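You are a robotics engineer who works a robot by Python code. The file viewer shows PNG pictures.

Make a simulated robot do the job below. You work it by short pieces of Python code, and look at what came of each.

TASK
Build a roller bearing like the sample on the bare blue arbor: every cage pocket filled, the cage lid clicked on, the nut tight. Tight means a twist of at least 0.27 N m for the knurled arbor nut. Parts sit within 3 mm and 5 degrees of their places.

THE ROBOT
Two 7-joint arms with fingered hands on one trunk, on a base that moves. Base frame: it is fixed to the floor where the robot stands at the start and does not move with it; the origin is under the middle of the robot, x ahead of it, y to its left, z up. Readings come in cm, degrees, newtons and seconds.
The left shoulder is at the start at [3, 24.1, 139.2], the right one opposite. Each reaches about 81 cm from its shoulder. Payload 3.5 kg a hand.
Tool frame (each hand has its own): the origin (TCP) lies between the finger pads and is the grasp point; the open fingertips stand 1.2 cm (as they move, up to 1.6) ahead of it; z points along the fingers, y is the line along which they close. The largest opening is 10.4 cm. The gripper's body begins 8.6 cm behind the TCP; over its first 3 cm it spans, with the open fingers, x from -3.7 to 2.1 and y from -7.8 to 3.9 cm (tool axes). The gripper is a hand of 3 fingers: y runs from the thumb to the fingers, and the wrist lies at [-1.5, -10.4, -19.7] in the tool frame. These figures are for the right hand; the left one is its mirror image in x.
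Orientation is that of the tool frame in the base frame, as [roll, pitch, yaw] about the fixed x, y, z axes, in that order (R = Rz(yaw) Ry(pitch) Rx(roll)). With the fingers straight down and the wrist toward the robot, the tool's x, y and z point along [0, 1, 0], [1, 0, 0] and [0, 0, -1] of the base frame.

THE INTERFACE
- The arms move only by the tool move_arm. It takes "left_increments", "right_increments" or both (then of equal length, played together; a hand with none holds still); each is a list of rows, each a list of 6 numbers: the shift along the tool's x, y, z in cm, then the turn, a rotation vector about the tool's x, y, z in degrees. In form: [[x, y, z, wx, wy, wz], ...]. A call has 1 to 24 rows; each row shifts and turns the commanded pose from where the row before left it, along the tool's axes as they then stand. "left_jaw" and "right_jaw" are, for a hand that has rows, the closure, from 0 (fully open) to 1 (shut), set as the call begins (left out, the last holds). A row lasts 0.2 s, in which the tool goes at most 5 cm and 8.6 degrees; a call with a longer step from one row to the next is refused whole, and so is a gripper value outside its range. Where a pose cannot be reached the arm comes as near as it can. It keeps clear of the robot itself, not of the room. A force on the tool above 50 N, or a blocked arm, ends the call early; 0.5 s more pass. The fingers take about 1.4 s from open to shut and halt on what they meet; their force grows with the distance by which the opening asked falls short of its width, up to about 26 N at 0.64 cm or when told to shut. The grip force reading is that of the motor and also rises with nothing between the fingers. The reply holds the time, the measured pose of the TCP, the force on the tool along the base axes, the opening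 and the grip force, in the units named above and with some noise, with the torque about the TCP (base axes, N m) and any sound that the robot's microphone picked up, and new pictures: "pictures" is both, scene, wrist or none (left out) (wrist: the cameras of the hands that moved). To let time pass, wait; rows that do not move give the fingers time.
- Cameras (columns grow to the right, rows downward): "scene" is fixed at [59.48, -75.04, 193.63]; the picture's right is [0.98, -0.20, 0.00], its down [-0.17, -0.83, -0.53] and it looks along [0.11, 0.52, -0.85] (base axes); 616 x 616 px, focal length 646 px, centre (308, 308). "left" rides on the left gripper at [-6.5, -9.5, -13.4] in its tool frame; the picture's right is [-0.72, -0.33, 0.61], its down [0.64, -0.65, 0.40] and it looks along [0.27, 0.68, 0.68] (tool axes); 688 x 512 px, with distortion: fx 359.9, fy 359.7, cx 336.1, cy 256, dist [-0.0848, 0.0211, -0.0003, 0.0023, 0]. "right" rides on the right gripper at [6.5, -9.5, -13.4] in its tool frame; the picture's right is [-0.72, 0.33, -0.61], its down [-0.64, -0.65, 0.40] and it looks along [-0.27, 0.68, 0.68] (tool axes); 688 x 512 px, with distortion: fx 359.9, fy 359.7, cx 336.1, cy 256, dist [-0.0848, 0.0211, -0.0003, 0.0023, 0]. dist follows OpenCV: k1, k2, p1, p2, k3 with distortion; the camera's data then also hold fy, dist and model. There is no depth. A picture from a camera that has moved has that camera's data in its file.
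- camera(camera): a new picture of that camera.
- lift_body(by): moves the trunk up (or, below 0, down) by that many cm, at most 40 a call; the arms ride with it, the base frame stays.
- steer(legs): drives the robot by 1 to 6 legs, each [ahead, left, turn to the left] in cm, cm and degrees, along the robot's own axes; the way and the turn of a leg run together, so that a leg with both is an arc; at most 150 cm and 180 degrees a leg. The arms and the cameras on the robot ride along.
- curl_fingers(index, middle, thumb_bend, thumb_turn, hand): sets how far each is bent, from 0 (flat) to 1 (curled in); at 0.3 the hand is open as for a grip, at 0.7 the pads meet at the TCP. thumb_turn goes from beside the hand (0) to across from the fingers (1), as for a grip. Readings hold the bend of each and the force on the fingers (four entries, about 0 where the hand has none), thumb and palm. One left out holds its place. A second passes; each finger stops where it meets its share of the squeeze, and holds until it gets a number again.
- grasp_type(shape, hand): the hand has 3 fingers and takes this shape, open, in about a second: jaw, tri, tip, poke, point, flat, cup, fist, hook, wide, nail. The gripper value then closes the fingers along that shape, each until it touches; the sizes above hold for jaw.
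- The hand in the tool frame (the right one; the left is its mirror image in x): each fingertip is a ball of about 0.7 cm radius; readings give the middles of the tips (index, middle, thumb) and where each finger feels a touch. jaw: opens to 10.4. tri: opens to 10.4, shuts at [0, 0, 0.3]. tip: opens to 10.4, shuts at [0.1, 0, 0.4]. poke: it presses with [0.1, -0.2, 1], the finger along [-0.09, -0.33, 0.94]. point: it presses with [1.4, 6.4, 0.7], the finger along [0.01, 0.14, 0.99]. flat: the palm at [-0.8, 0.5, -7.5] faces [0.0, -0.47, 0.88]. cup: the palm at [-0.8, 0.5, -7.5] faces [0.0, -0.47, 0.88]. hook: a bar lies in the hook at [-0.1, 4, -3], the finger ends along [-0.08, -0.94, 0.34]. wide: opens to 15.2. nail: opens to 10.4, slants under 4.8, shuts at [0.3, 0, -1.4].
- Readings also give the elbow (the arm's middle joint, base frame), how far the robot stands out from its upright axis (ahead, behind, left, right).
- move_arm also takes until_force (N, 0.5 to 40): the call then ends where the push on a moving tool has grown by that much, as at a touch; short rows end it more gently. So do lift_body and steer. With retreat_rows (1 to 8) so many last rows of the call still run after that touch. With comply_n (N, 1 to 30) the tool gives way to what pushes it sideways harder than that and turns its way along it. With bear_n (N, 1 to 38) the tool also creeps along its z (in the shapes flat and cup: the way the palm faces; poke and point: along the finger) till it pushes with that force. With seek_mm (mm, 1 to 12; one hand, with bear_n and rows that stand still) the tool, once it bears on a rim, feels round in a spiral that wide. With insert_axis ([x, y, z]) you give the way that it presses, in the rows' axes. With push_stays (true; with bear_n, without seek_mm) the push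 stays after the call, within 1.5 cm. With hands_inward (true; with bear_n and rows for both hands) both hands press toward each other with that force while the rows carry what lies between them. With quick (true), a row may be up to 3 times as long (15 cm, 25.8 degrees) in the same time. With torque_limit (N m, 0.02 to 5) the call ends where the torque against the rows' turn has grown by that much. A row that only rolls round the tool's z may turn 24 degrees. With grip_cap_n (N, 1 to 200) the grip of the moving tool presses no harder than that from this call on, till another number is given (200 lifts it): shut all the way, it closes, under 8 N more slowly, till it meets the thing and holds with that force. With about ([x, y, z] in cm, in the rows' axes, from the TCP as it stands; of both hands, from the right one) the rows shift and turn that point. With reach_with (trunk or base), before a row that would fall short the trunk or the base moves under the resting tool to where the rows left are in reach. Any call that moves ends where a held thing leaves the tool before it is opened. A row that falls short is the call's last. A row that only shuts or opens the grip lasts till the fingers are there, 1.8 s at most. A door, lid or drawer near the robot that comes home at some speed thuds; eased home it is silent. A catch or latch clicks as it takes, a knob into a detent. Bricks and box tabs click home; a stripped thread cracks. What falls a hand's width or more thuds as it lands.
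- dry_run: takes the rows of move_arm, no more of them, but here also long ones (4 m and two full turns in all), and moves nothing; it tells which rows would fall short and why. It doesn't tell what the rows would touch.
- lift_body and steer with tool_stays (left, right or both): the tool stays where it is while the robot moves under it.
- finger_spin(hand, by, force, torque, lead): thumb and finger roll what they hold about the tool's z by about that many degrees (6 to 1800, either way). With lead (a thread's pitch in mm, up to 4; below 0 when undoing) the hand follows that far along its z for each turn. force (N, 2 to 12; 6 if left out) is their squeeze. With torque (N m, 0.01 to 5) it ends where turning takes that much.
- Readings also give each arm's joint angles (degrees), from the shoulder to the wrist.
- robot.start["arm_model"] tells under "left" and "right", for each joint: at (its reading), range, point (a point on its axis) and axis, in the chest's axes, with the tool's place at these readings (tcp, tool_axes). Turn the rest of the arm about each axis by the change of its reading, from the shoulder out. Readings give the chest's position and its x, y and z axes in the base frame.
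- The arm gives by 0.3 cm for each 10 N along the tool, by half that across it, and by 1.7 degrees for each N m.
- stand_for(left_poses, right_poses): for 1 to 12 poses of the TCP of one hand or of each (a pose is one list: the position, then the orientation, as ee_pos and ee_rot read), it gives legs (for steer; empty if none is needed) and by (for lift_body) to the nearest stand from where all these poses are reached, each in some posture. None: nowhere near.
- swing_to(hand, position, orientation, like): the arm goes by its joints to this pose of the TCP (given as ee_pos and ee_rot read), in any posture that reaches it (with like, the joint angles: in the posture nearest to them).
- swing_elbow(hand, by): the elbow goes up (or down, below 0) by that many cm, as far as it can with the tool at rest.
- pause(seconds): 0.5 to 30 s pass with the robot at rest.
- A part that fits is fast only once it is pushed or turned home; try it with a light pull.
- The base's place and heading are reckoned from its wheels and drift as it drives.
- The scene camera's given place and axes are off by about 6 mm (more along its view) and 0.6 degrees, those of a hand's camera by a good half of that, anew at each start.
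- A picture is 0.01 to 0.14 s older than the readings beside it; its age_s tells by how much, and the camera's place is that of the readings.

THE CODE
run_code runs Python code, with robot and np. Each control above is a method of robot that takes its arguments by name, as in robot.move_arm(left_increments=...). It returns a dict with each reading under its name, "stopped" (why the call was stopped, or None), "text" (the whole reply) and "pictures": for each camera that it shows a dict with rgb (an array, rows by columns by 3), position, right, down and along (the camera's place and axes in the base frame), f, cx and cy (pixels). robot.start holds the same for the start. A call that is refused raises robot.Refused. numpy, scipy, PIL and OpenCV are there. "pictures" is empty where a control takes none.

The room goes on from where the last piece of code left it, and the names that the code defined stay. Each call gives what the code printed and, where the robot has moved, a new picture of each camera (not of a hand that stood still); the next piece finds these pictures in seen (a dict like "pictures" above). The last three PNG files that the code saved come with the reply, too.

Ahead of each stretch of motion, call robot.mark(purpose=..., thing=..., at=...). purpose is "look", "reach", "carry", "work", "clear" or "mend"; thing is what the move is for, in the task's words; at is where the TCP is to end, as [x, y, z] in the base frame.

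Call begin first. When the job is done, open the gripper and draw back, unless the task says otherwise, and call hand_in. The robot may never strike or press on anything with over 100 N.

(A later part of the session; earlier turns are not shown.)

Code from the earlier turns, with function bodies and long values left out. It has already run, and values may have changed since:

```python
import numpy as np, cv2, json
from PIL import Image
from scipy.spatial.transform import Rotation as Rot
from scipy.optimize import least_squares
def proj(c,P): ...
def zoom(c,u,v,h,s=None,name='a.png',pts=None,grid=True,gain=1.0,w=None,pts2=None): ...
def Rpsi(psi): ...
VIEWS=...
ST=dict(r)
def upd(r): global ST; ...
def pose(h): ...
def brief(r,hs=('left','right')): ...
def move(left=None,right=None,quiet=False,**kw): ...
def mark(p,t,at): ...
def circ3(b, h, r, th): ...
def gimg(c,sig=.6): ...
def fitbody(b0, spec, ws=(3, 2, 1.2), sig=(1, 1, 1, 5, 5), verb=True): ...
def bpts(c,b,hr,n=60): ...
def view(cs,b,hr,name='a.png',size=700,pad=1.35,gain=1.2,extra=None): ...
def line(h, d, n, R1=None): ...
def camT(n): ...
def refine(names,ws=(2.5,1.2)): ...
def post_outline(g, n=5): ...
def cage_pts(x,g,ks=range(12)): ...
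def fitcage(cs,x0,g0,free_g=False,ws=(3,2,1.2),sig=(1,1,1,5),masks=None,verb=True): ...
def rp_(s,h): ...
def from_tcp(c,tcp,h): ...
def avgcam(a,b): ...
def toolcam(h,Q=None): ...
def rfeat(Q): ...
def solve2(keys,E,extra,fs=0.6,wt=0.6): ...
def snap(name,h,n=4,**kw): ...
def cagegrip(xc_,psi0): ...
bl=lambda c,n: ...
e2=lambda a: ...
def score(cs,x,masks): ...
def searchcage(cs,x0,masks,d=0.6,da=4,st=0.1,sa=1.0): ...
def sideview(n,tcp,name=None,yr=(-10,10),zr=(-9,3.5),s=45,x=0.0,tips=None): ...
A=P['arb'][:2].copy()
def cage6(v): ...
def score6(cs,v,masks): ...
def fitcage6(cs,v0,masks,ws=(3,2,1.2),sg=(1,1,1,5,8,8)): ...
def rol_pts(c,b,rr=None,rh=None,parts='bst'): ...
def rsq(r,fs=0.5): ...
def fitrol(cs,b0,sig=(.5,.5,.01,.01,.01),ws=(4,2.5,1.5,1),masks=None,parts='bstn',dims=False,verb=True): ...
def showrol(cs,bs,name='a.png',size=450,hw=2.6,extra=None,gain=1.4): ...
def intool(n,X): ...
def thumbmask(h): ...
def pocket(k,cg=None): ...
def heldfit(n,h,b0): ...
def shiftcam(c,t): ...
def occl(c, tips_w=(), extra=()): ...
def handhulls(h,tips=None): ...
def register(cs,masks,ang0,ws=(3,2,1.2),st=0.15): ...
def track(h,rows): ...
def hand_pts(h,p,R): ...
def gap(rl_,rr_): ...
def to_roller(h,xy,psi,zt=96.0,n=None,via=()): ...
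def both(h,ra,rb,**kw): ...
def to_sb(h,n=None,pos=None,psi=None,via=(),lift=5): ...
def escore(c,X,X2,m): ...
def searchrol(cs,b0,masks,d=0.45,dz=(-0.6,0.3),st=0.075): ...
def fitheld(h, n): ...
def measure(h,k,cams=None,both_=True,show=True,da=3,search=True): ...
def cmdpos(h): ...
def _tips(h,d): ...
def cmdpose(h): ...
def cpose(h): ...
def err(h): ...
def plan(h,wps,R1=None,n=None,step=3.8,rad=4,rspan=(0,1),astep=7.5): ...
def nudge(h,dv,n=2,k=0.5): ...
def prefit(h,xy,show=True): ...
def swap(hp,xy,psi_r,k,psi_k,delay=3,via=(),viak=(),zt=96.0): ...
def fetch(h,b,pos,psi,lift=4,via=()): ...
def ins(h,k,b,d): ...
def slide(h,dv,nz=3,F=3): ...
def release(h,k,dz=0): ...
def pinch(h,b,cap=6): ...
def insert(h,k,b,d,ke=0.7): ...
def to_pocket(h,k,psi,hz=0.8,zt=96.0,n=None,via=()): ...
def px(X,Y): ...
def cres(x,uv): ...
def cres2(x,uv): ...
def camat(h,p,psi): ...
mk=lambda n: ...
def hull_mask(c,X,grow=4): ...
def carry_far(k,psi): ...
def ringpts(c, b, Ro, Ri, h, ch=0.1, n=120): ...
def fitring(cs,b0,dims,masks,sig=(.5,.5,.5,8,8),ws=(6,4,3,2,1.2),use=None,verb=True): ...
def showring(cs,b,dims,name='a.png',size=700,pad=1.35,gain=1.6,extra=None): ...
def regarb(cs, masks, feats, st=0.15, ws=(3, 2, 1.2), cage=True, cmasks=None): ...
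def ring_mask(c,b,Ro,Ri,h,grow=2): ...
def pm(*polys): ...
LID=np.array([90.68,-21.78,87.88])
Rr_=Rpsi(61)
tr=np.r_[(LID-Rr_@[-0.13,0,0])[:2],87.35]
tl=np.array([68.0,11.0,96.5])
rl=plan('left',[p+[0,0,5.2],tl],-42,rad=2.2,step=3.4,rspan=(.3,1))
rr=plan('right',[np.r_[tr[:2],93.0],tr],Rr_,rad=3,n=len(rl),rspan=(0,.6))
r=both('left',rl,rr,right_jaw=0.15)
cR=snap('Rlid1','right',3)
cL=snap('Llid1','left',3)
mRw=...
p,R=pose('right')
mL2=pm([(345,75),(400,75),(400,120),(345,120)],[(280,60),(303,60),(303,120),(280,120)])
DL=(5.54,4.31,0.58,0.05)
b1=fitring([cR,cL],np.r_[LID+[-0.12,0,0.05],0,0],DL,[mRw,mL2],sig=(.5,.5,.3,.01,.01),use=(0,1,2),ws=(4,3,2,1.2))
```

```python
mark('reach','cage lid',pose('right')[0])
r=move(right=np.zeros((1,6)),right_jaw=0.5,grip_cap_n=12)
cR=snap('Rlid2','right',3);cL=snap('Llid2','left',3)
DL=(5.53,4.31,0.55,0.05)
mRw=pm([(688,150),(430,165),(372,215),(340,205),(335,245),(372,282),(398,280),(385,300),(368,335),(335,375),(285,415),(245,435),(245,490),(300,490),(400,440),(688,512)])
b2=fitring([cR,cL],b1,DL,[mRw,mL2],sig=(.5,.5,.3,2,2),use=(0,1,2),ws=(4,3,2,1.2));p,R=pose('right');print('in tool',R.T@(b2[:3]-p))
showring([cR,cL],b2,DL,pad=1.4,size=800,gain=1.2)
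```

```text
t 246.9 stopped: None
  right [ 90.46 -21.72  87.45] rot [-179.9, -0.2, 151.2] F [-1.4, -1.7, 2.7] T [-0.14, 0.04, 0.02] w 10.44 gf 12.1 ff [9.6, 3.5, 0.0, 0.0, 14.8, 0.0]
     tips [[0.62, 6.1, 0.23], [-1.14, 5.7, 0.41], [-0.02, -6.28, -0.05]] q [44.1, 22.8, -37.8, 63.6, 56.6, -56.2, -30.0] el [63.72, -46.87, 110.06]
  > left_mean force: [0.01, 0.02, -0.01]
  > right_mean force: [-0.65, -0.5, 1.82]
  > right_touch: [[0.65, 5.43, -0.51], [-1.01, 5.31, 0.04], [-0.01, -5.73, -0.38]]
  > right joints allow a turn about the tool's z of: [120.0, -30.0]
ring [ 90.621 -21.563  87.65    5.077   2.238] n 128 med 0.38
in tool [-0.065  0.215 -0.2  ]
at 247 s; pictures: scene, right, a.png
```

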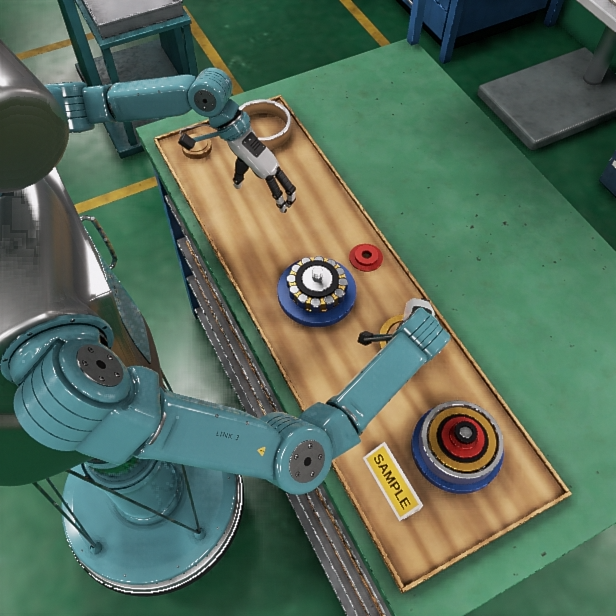

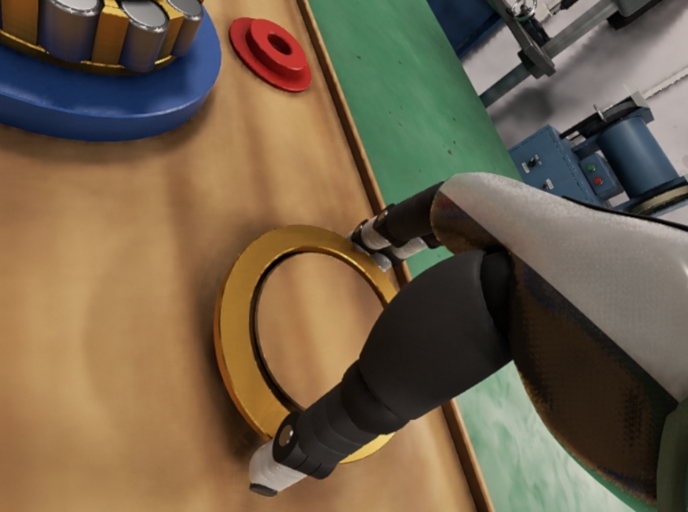

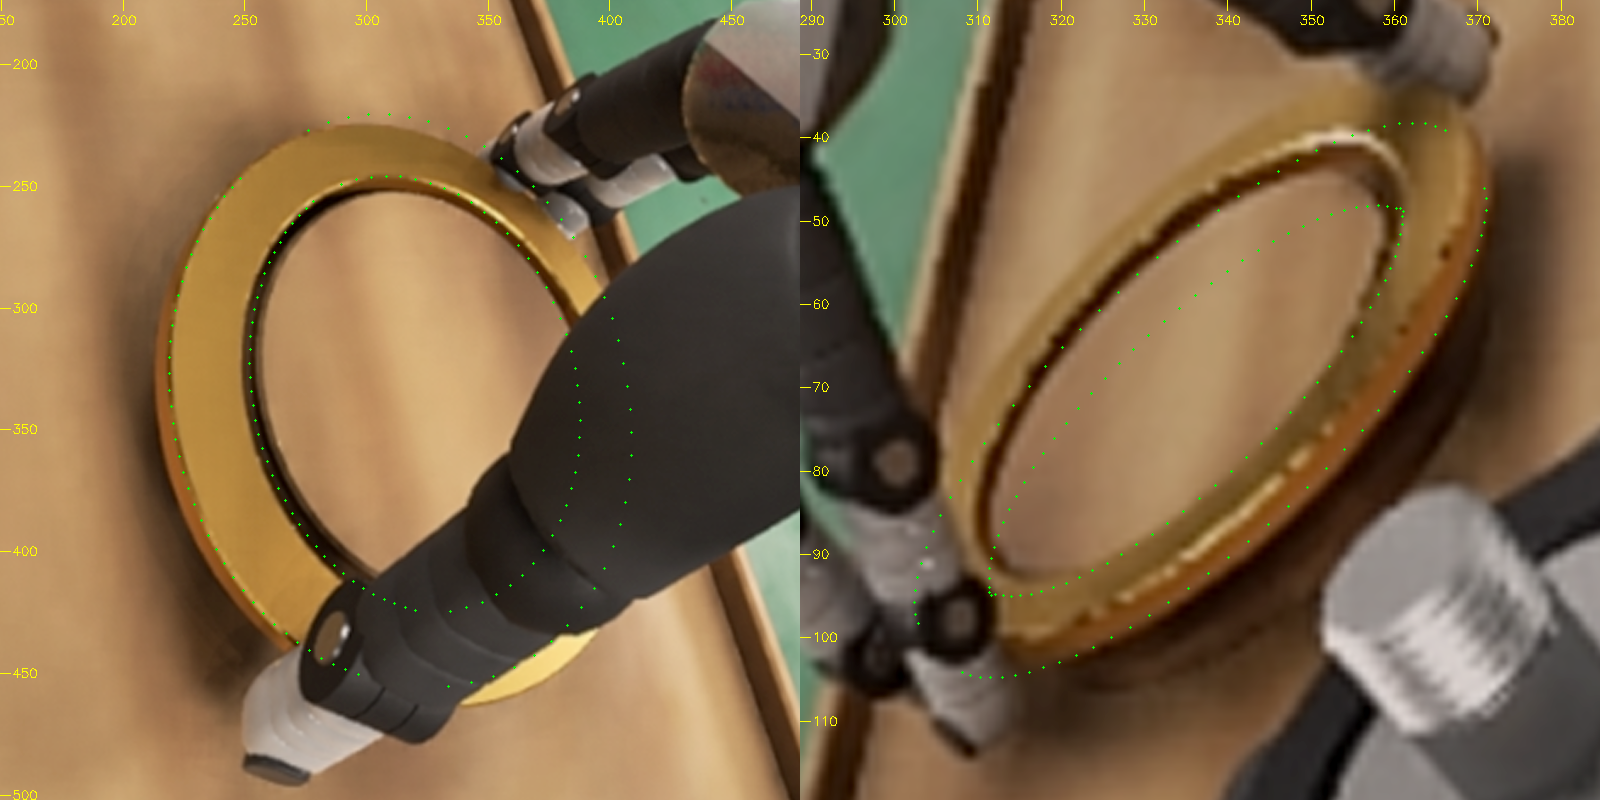

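```python
HLID=np.array([-0.06,-0.1,-0.42])
Rr_=Rpsi(67);p,R=pose('right');tr=np.r_[A,91.35+0.85+0.55]-Rr_@HLID
rr=plan('right',[np.r_[p[:2],97.0],np.r_[tr[:2],97.0],tr],Rr_,rad=2.5,step=2.8,rspan=(.25,.8))
print(len(rr),gap(np.zeros_like(rr),rr).min())
mark('carry','cage lid',tr)
r=move(right=rr)
cR=snap('Rlid3','right',3);cL=snap('Llid3','left',3)
p,R=pose('right');b0=np.r_[p+R@HLID,0,0]
showring([cR,cL],b0,DL,pad=1.4,size=800,gain=1.2)
```

```text
14 10.3
t 248.1 stopped: stopped in row 4 (right hand): the held thing left the tool; the commanded pose is now the measured one
  right [ 90.61 -21.7   91.58] rot [-180.0, -0.1, 151.3] F [0.3, 0.7, 1.0] T [0.0, 0.05, -0.01] w 7.92 gf 6.3 ff [0.0, 0.1, 0.0, 0.0, 0.1, 0.1]
     tips [[0.64, 4.77, 0.39], [-1.15, 4.69, 0.39], [0.06, -4.69, 0.35]] q [45.3, 25.2, -36.9, 70.7, 56.1, -61.4, -25.2] el [64.01, -47.87, 110.77]
  > right joints allow a turn about the tool's z of: [130.0, -40.0]
  > stopped in row 4 (right hand): the held thing left the tool; the commanded pose is now the measured one
at 248 s; pictures: scene, right, a.png
```

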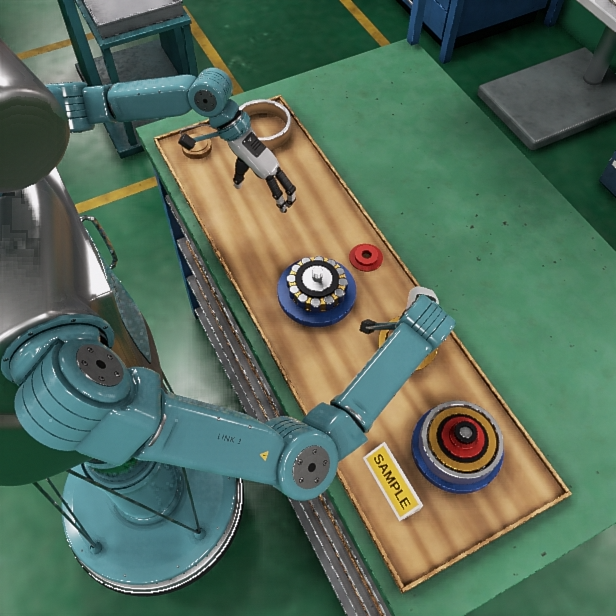

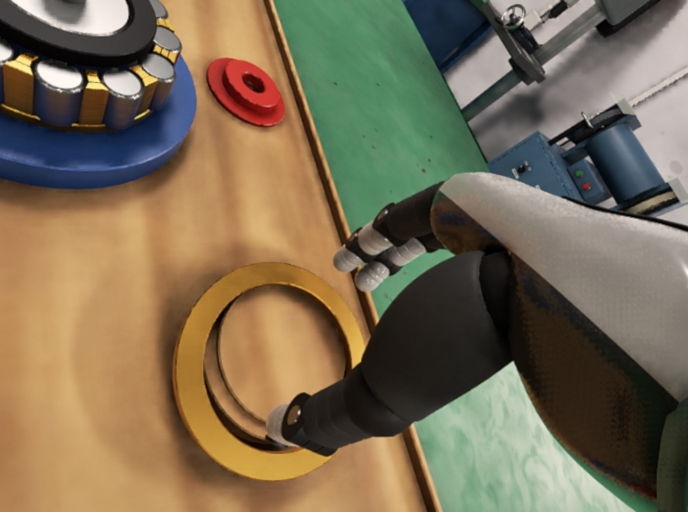

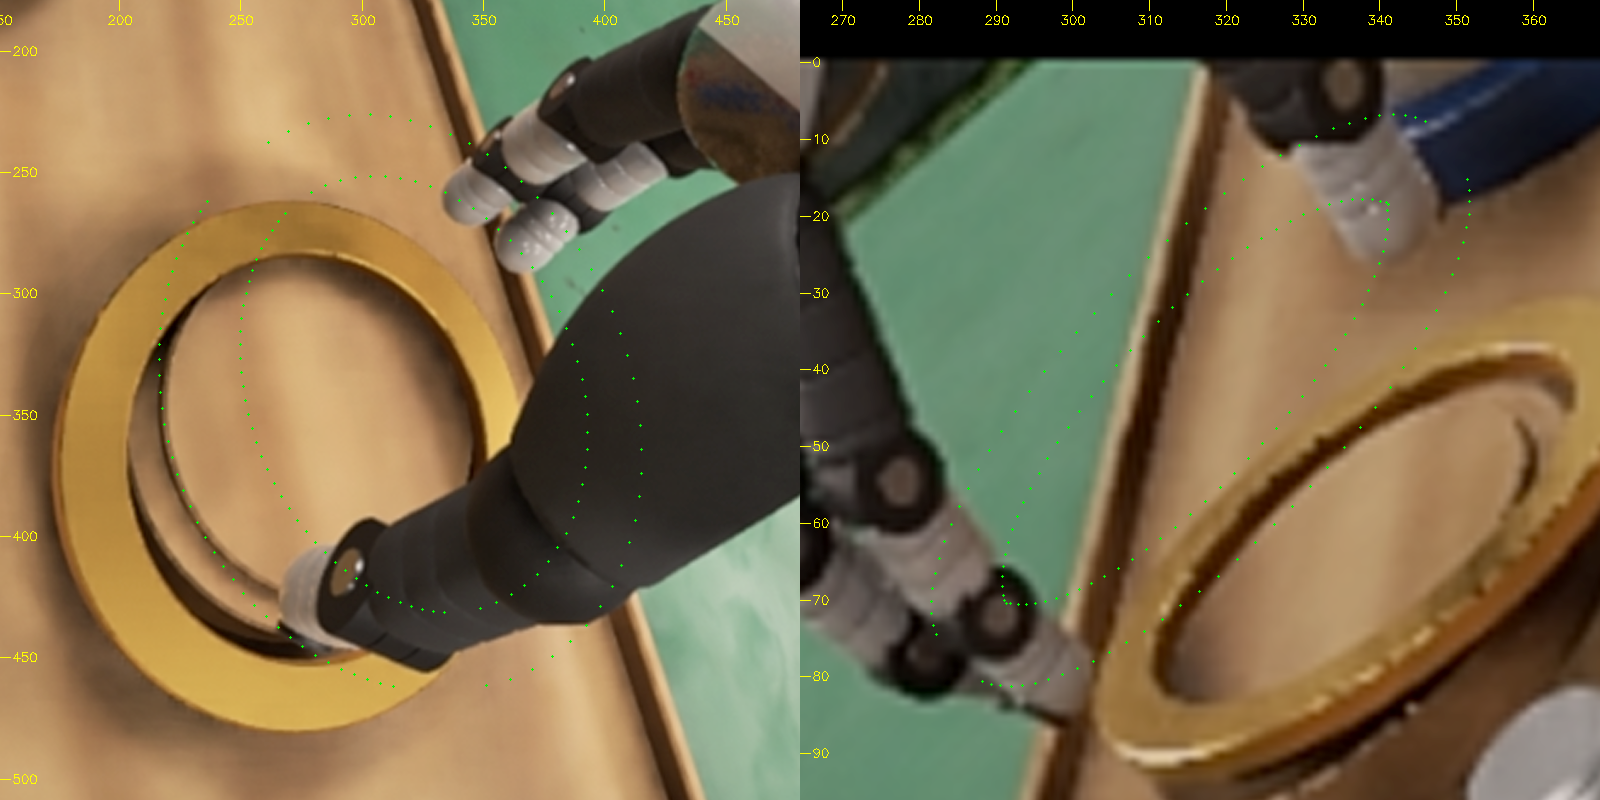

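```python
cR=snap('Rlid4','right',4);cL=snap('Llid4','left',4);cS=snap('Slid4','scene',3)
ims=[sideview(n,VIEWS[m]['tcp'],tips=VIEWS[m]['tips'],s=40,yr=(-10,10),zr=(-8,3)) for n,m in (('Llid1','Rlid1'),('Llid2','Rlid2'),('Llid4','Rlid4'))]
Image.fromarray(np.vstack(ims)).save('a.png')
u=proj(cS,LID)[0]
Image.fromarray(np.hstack([zoom(cR,272,370,135,s=700/270,name=None),zoom(cL,340,65,50,s=7,name=None,gain=1.2)])).save('b.png')
```

```text
at 248 s; pictures: a.png, b.png
```

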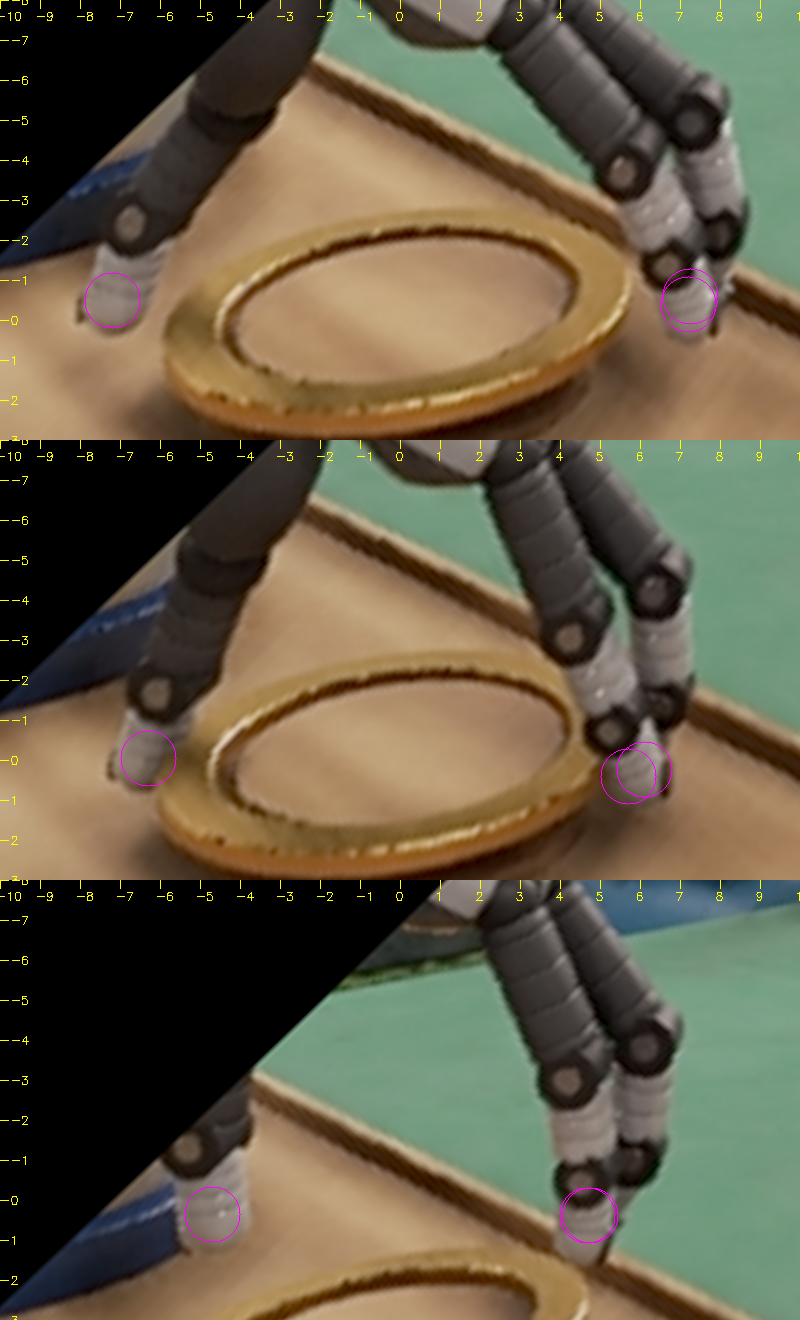

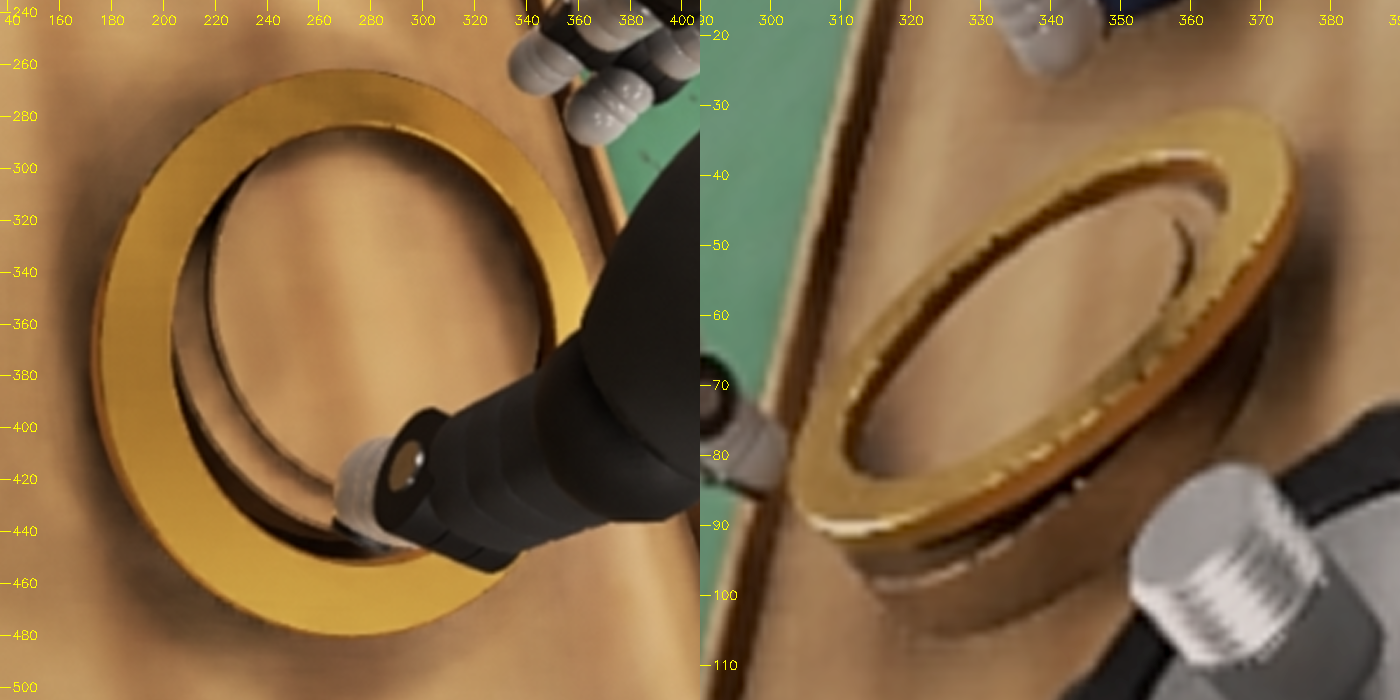

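```python
def fitpts(obs,b0,sig=(2,2,2,20,20)):
    # obs: list of (cam, h, r, [(u,v),...]) hand-picked points on circles of a body
    b0=np.array(b0,float);th=np.linspace(0,2*np.pi,720)
    def F(b):
        out=[]
        for c,hh,r_,uv in obs:
            Q=proj(c,circ3(b,hh,r_,th));T=np.gradient(Q,axis=0);T/=np.linalg.norm(T,axis=1,keepdims=True)
            for u in np.array(uv,float):
                i=np.linalg.norm(Q-u,axis=1).argmin();out.append(T[i,0]*(u-Q[i])[1]-T[i,1]*(u-Q[i])[0])
        return np.r_[out,(b-b0)/np.array(sig)]
    f=least_squares(F,b0,diff_step=None,x_scale=sig);print('pts fit',f.x,'rms',np.sqrt(np.mean(f.fun[:-5]**2)).round(2));return f.x
fr=lambda X,Y:(137+X/2.593,235+Y/2.593)
fl=lambda X,Y:(290+(X-700)/7,15+Y/7)
obs=[(cR,0,5.5,[fr(*q) for q in [(345,69),(440,90),(520,160),(575,260),(250,90),(350,635),(450,610),(230,592)]]),
     (cR,-0.5,5.53,[fr(*q) for q in [(92,350),(110,260),(105,440)]]),
     (cR,0,4.33,[fr(*q) for q in [(171,330),(200,215),(185,440),(260,535)]]),
     (cL,0,5.5,[fl(*q) for q in [(1230,110),(1120,148),(960,250),(840,370),(790,480)]]),
     (cL,-0.55,5.53,[fl(*q) for q in [(1298,190),(1260,290),(1150,395),(1000,495),(880,549)]])]
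b3=fitpts(obs,np.r_[LID+[-0.8,-0.8,0.3],5,-5])
b4=fitring([cR,cL],b3,DL,[mRw|pm([(262,395),(345,340),(345,460),(262,450)]),mL2],sig=(.3,.3,.3,3,3),use=(0,1,2),ws=(2,1.2))
showring([cR,cL],b3,DL,pad=1.25,size=800,gain=1.1)
```

```text
pts fit [ 90.169 -22.535  88.156   7.107  -1.653] rms 0.97
ring [ 90.241 -22.538  88.144   6.309  -3.192] n 155 med 0.27
at 248 s; pictures: a.png
```

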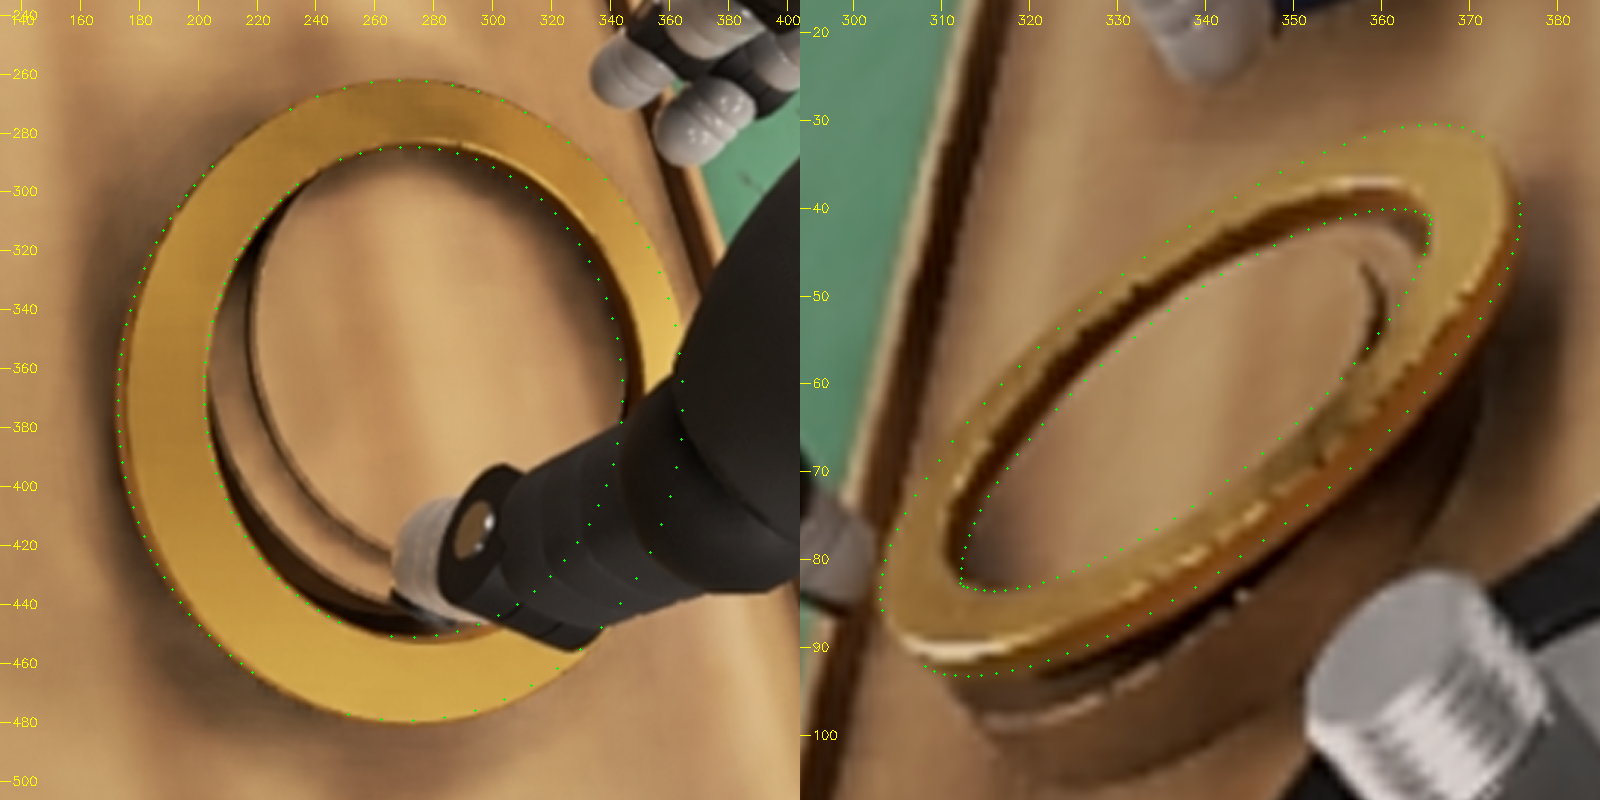

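```python
LIDB=np.array([90.22,-22.54,88.15,6.5,-2.8])
print(ST['right_bend'],ST['right_shape'])
Rlid=Rot.from_rotvec(np.radians([LIDB[3],LIDB[4],0])).as_matrix()
Rg=Rlid@Rpsi(63)@Rot.from_rotvec([np.radians(0),0,0]).as_matrix()
print(Rg[:,1],Rg[:,2])
# hover, along the lid's axis, with the thumb already at its grip place
HL=np.array([-0.2,0.85,-0.6])
tg=LIDB[:3]-Rg@HL;hv=tg-3.0*Rg[:,2]
print(tg,hv,pose('right')[0])
mark('mend','cage lid',hv)
r=move(right=plan('right',[hv],Rg,n=4),right_jaw=0.37)
r=upd(robot.curl_fingers(index=0.17,middle=0.17,hand='right'));brief(r,('right',));print(ST['right_bend'])
cR=snap('Rlid5','right',3);cL=snap('Llid5','left',3)
sideview('Llid5',VIEWS['Rlid5']['tcp'],tips=VIEWS['Rlid5']['tips'],s=50,yr=(-9,11),zr=(-7,5),name='a.png');
```

```text
[0.39, 0.4, 0.4, 0.99] wide
[0.451 0.884 0.123] [ 0.049  0.113 -0.992]
[ 89.688 -23.133  87.452] [ 89.541 -23.472  90.429] [ 90.61 -21.7   91.58]
t 249.4 stopped: None
  right [ 89.66 -23.46  90.4 ] rot [172.8, -0.4, 153.0] F [0.0, 0.1, 1.1] T [0.0, 0.0, 0.01] w 9.61 gf 0.0 ff [0.1, 0.1, 0.0, 0.0, 0.0, 0.0]
     tips [[0.56, 5.52, 0.39], [-1.09, 5.5, 0.4], [0.04, -5.65, 0.29]] q [38.0, 29.3, -32.9, 75.2, 62.9, -54.8, -32.7] el [61.6, -51.05, 108.87]
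  > right joints allow a turn about the tool's z of: [160.0, -50.0]
t 250.6 stopped: None
  right [ 89.64 -23.46  90.39] rot [172.9, -0.5, 153.1] F [-0.1, 1.2, -0.7] T [0.02, -0.01, 0.01] w 11.1 gf 0.1 ff [0.1, 0.1, 0.0, 0.1, 0.0, 0.0]
     tips [[0.78, 6.98, -0.27], [-1.11, 7.65, -0.06], [0.04, -5.65, 0.29]] q [38.1, 29.3, -32.9, 75.2, 62.9, -54.9, -32.7] el [61.6, -51.05, 108.87]
  > left_mean force: [0.15, 0.1, -0.04]
  > right_mean force: [-0.22, 0.11, 0.09]
[0.22, 0.2, 0.32, 0.98]
at 251 s; pictures: scene, right, a.png
```

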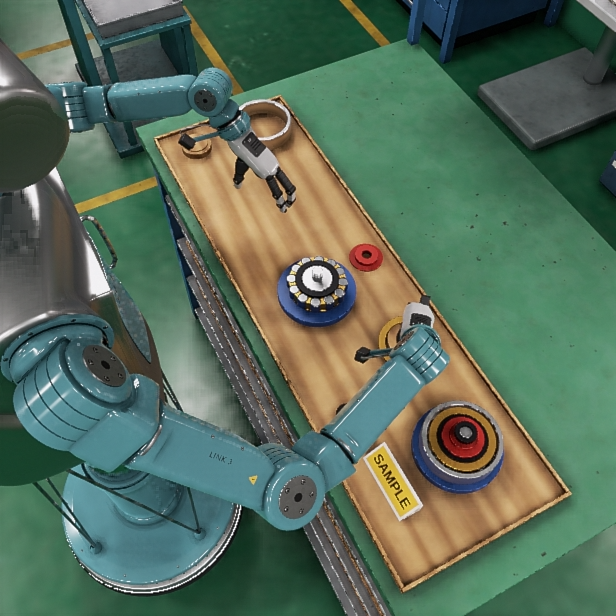

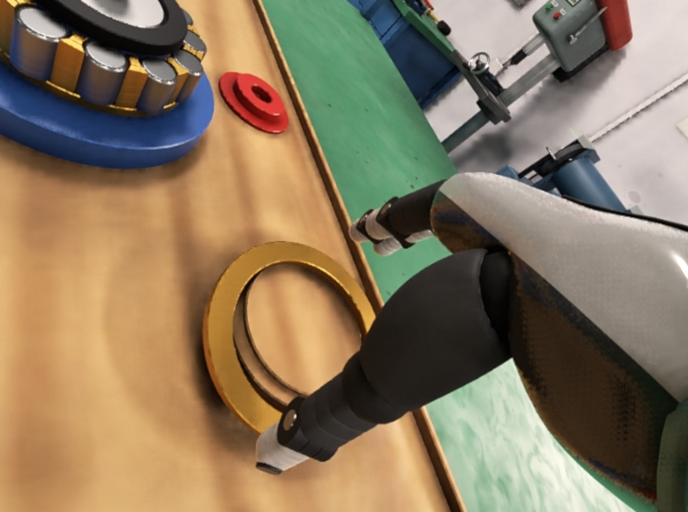

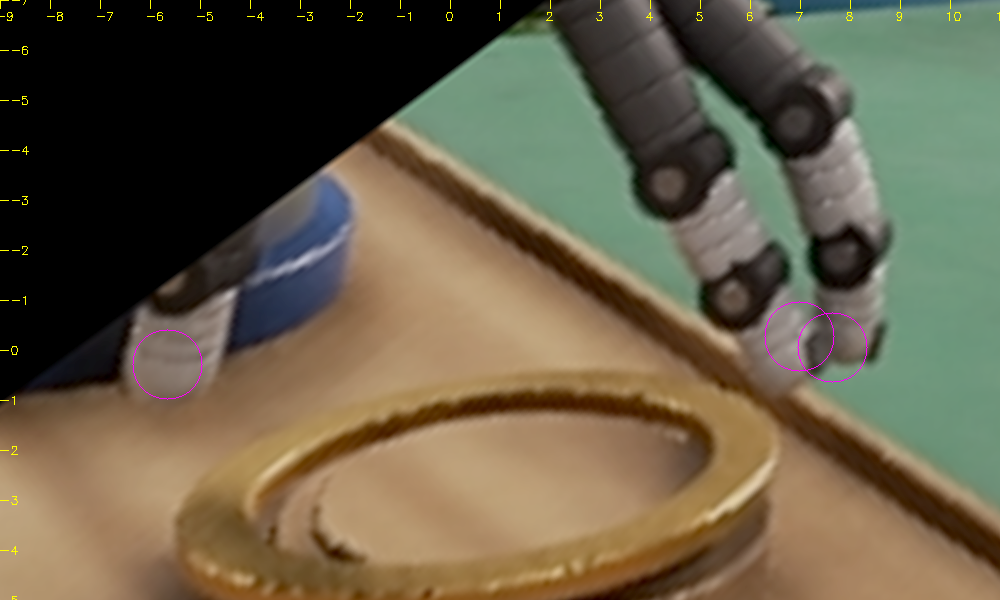

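```python
Rg=Rlid@Rpsi(63)@Rot.from_rotvec([np.radians(2.6),0,0]).as_matrix()
print('lid normal in tool',Rg.T@Rlid[:,2],'tool y',Rg[:,1])
if Rg[2,1]>Rlid.dot(Rpsi(63))[2,1]: Rg=Rlid@Rpsi(63)@Rot.from_rotvec([np.radians(-2.6),0,0]).as_matrix()
print('tool y',Rg[:,1])
HL=np.array([-0.1,0.95,-0.75]);tg=LIDB[:3]-Rg@HL
print(tg,'thumb ball bottom',(tg+Rg@[0,-5.2,0.3])[2]-0.7)
mark('mend','cage lid',tg)
rows=np.vstack([np.zeros((2,6)),plan('right',[tg],Rg,n=4,rspan=(0,.6))])
r=move(right=rows,right_jaw=0.09)
cR=snap('Rlid6','right',3);cL=snap('Llid6','left',3)
mRw=pm([(688,150),(430,165),(372,200),(350,205),(350,245),(375,268),(400,270),(385,300),(368,345),(335,385),(290,435),(240,465),(235,512),(300,512),(400,440),(688,512)])
b5=fitring([cR,cL],LIDB,DL,[mRw,mL2],sig=(.3,.3,.2,1,1),use=(0,1,2),ws=(3,2,1.2));p,R=pose('right');print('in tool',R.T@(b5[:3]-p),err('right'))
showring([cR,cL],b5,DL,pad=1.45,size=800,gain=1.1)
```

```text
lid normal in tool [-0.    -0.045 -0.999] tool y [0.453 0.888 0.078]
tool y [0.453 0.888 0.078]
[ 89.722 -23.284  87.329] thumb ball bottom 85.92547618094514
t 252.8 stopped: None
  right [ 89.8  -23.35  87.5 ] rot [175.5, -0.4, 153.0] F [0.1, 0.5, 0.4] T [0.0, 0.01, 0.03] w 13.77 gf 0.1 ff [0.0, 0.1, 0.0, 0.0, 0.0, 0.0]
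     tips [[0.6, 7.61, -0.83], [-1.08, 7.63, -0.7], [-0.01, -7.68, -0.83]] q [38.8, 26.6, -34.5, 68.7, 62.0, -53.4, -35.4] el [61.89, -49.39, 108.47]
  > right joints allow a turn about the tool's z of: [140.0, -40.0]
ring [ 90.281 -22.53   88.115   6.393  -3.113] n 145 med 0.37
in tool [-0.052  0.995 -0.539] [ 0.103 -0.009  0.189]
at 253 s; pictures: scene, right, a.png
```

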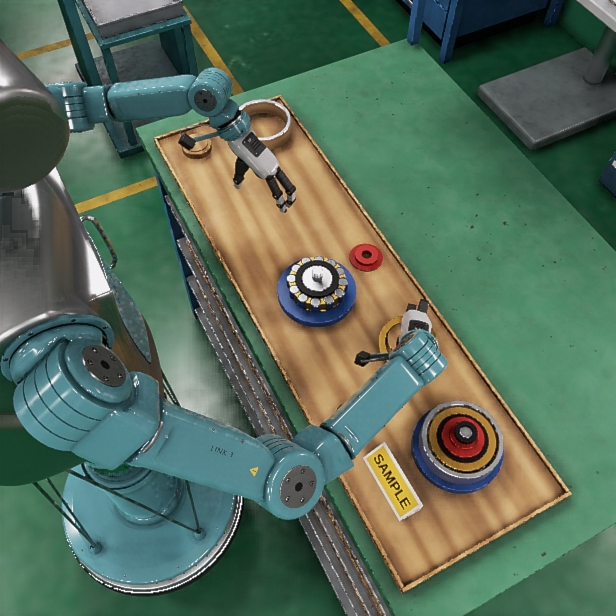

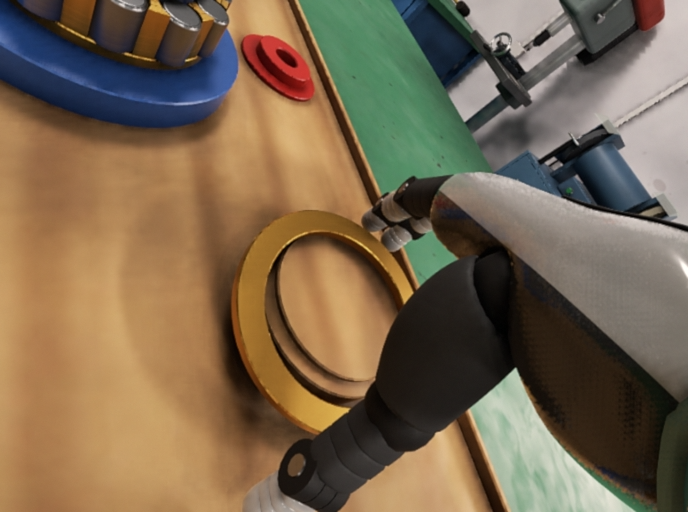

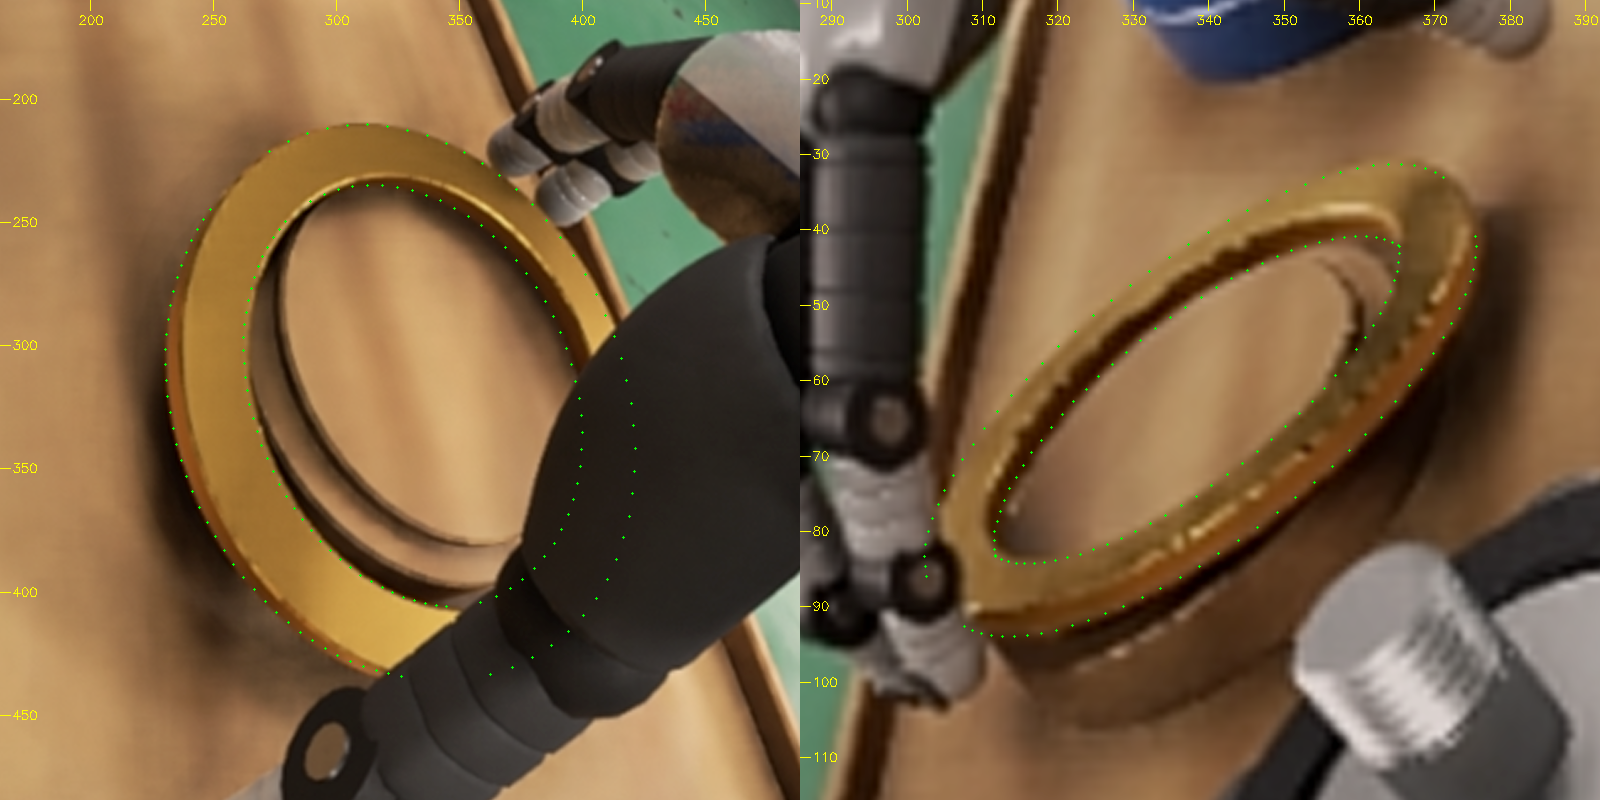

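```python
mark('mend','cage lid',pose('right')[0]-[0,0,.2])
r=move(right=line('right',[0,0,-0.17],1),quiet=True);print(pose('right')[0])
r=move(right=np.zeros((1,6)),right_jaw=0.55,grip_cap_n=7)
if r['right_finger forces'][4]<4: r=move(right=np.zeros((5,6)))
cR=snap('Rlid7','right',3);cL=snap('Llid7','left',3)
mRw=pm([(688,150),(430,165),(372,200),(345,205),(345,245),(375,272),(400,275),(385,300),(368,335),(335,365),(285,395),(255,405),(255,470),(300,470),(400,430),(688,512)])
b5=fitring([cR,cL],b5,DL,[mRw,mL2],sig=(.3,.3,.2,1,1),use=(0,1,2),ws=(3,2,1.2));p,R=pose('right');print('in tool',R.T@(b5[:3]-p),err('right'))
showring([cR,cL],b5,DL,pad=1.45,size=800,gain=1.1)
```

```text
[ 89.65 -23.38  87.27]
t 255.3 stopped: stopped in row 1 (right hand): the held thing left the tool; the commanded pose is now the measured one
  right [ 89.6  -23.33  87.31] rot [175.3, -0.3, 153.1] F [0.3, 0.6, 0.2] T [0.06, -0.04, 0.0] w 12.07 gf 5.1 ff [0.6, 1.0, 0.1, 0.1, 0.1, 0.1]
     tips [[0.57, 7.01, -0.49], [-1.05, 6.7, -0.07], [-0.03, -5.65, 0.14]] q [38.7, 26.6, -34.5, 68.8, 61.9, -53.2, -35.5] el [62.08, -49.44, 108.74]
  > left_mean force: [0.18, -0.01, -0.07]
  > right_mean force: [0.4, 0.6, 0.81]
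  > right_touch: [[0.58, 6.16, -0.85], [-1.07, 6.41, 0.3], -]
  > right joints allow a turn about the tool's z of: [150.0, -40.0]
  > stopped in row 1 (right hand): the held thing left the tool; the commanded pose is now the measured one
t 256.3 stopped: stopped in row 3 (right hand): the held thing left the tool; the commanded pose is now the measured one
  right [ 89.59 -23.46  87.3 ] rot [175.3, -0.3, 153.1] F [1.9, 1.2, 1.5] T [0.02, -0.01, -0.04] w 11.96 gf 4.9 ff [0.5, 0.9, 0.0, 0.0, 0.1, 0.1]
     tips [[0.57, 7.01, -0.49], [-1.05, 6.7, -0.07], [-0.02, -5.66, 0.1]] q [38.7, 26.6, -34.5, 68.8, 61.9, -53.2, -35.4] el [62.08, -49.44, 108.74]
  > left_mean force: [-0.08, -0.09, -0.05]
  > right_mean force: [0.85, 0.82, 0.44]
  > right_touch: [[0.54, 6.04, -1.05], [-1.03, 6.43, 0.44], -]
  > right joints allow a turn about the tool's z of: [150.0, -40.0]
  > stopped in row 3 (right hand): the held thing left the tool; the commanded pose is now the measured one
ring [ 90.165 -22.774  88.079   8.102  -3.265] n 131 med 0.37
in tool [-0.199  0.933 -0.706] [-0.073 -0.097  0.061]
at 257 s; pictures: scene, right, a.png
```

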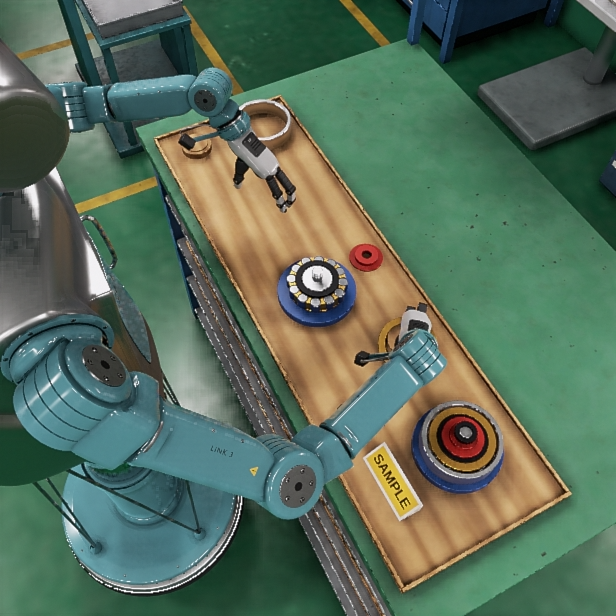

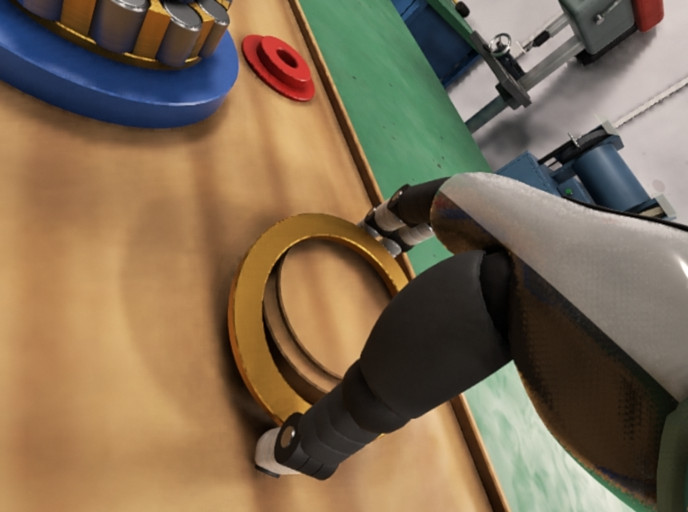

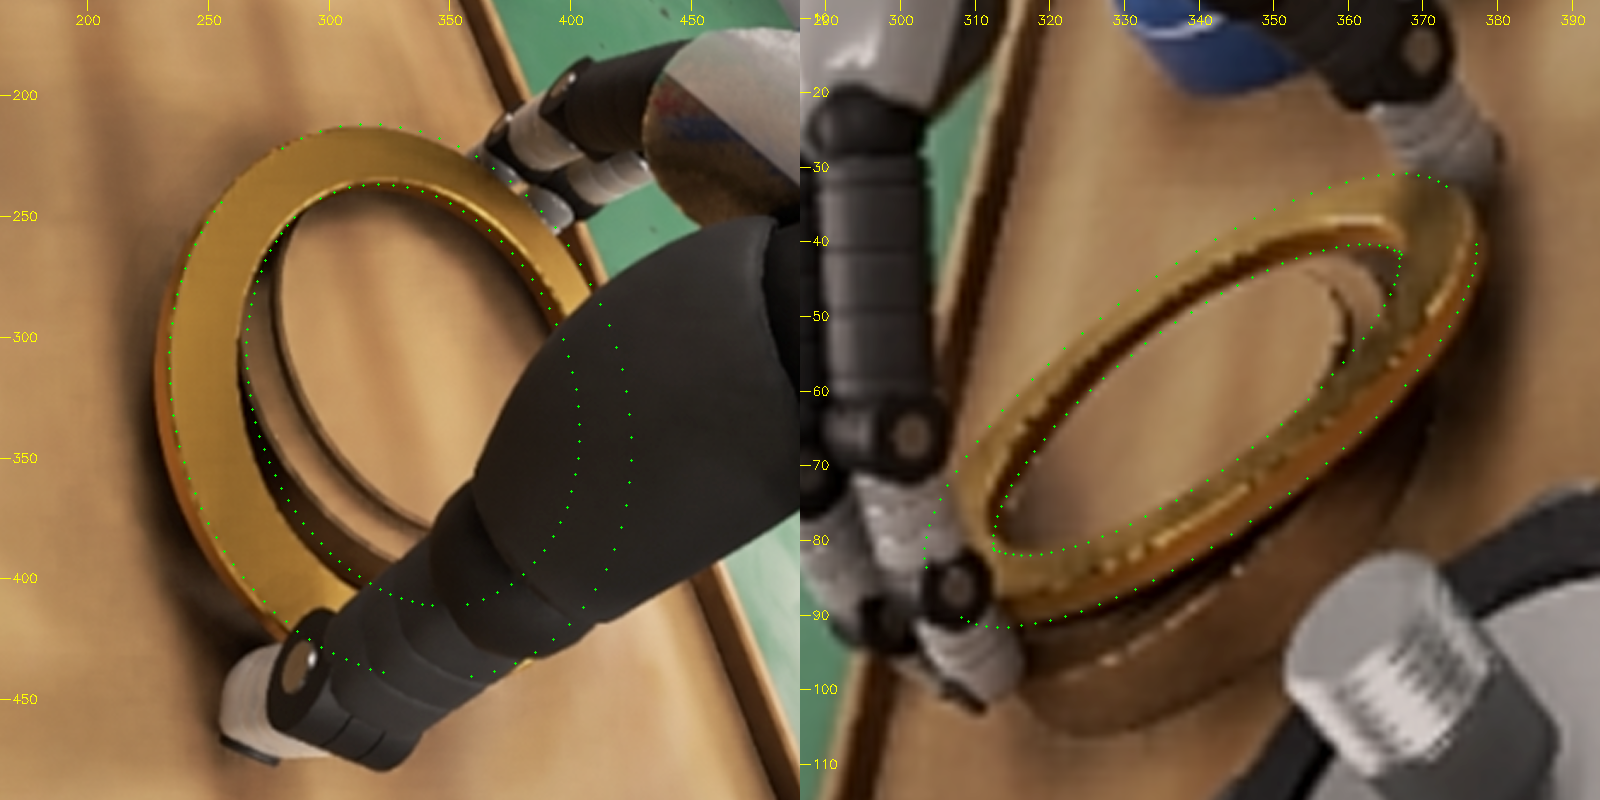

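```python
r=move(right=np.zeros((1,6)),right_jaw=0.6,grip_cap_n=8)
print(r['right_bend'])
cR=snap('Rlid8','right',3);cL=snap('Llid8','left',3)
for s in ([0,0,0,0,0],[-0.15,0,0,0,0]):
    b6=fitring([cR,cL],b5+s,DL,[mRw,mL2],sig=(.3,.3,.2,2,2),use=(0,1,2),ws=(5,3,2,1.2));p,R=pose('right');print('in tool',R.T@(b6[:3]-p),err('right'))
showring([cR,cL],b6,DL,pad=1.45,size=800,gain=1.1)
```

```text
t 257.2 stopped: None
  right [ 89.59 -23.44  87.32] rot [175.3, -0.3, 153.1] F [1.2, -0.2, 1.8] T [0.04, -0.03, 0.01] w 11.96 gf 8.7 ff [1.6, 1.2, 0.0, 0.0, 1.9, 0.1]
     tips [[0.6, 6.79, -0.39], [-1.05, 6.7, -0.07], [-0.04, -5.59, 0.1]] q [38.7, 26.6, -34.5, 68.9, 61.9, -53.3, -35.4] el [62.08, -49.44, 108.74]
  > left_mean force: [0.24, 0.02, 0.25]
  > right_mean force: [0.34, 0.49, 1.11]
  > right_touch: [[0.52, 6.09, -0.95], [-1.08, 6.43, 0.35], [0.01, -4.88, -0.19]]
  > right joints allow a turn about the tool's z of: [150.0, -40.0]
[0.26, 0.26, 0.35, 0.98]
ring [ 90.179 -22.765  88.077   8.357  -3.578] n 130 med 0.41
in tool [-0.216  0.927 -0.685] [-0.085 -0.12   0.078]
ring [ 90.063 -22.834  87.866  10.16   -1.61 ] n 134 med 0.38
in tool [-0.145  0.797 -0.483] [-0.085 -0.12   0.078]
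at 257 s; pictures: scene, a.png
```

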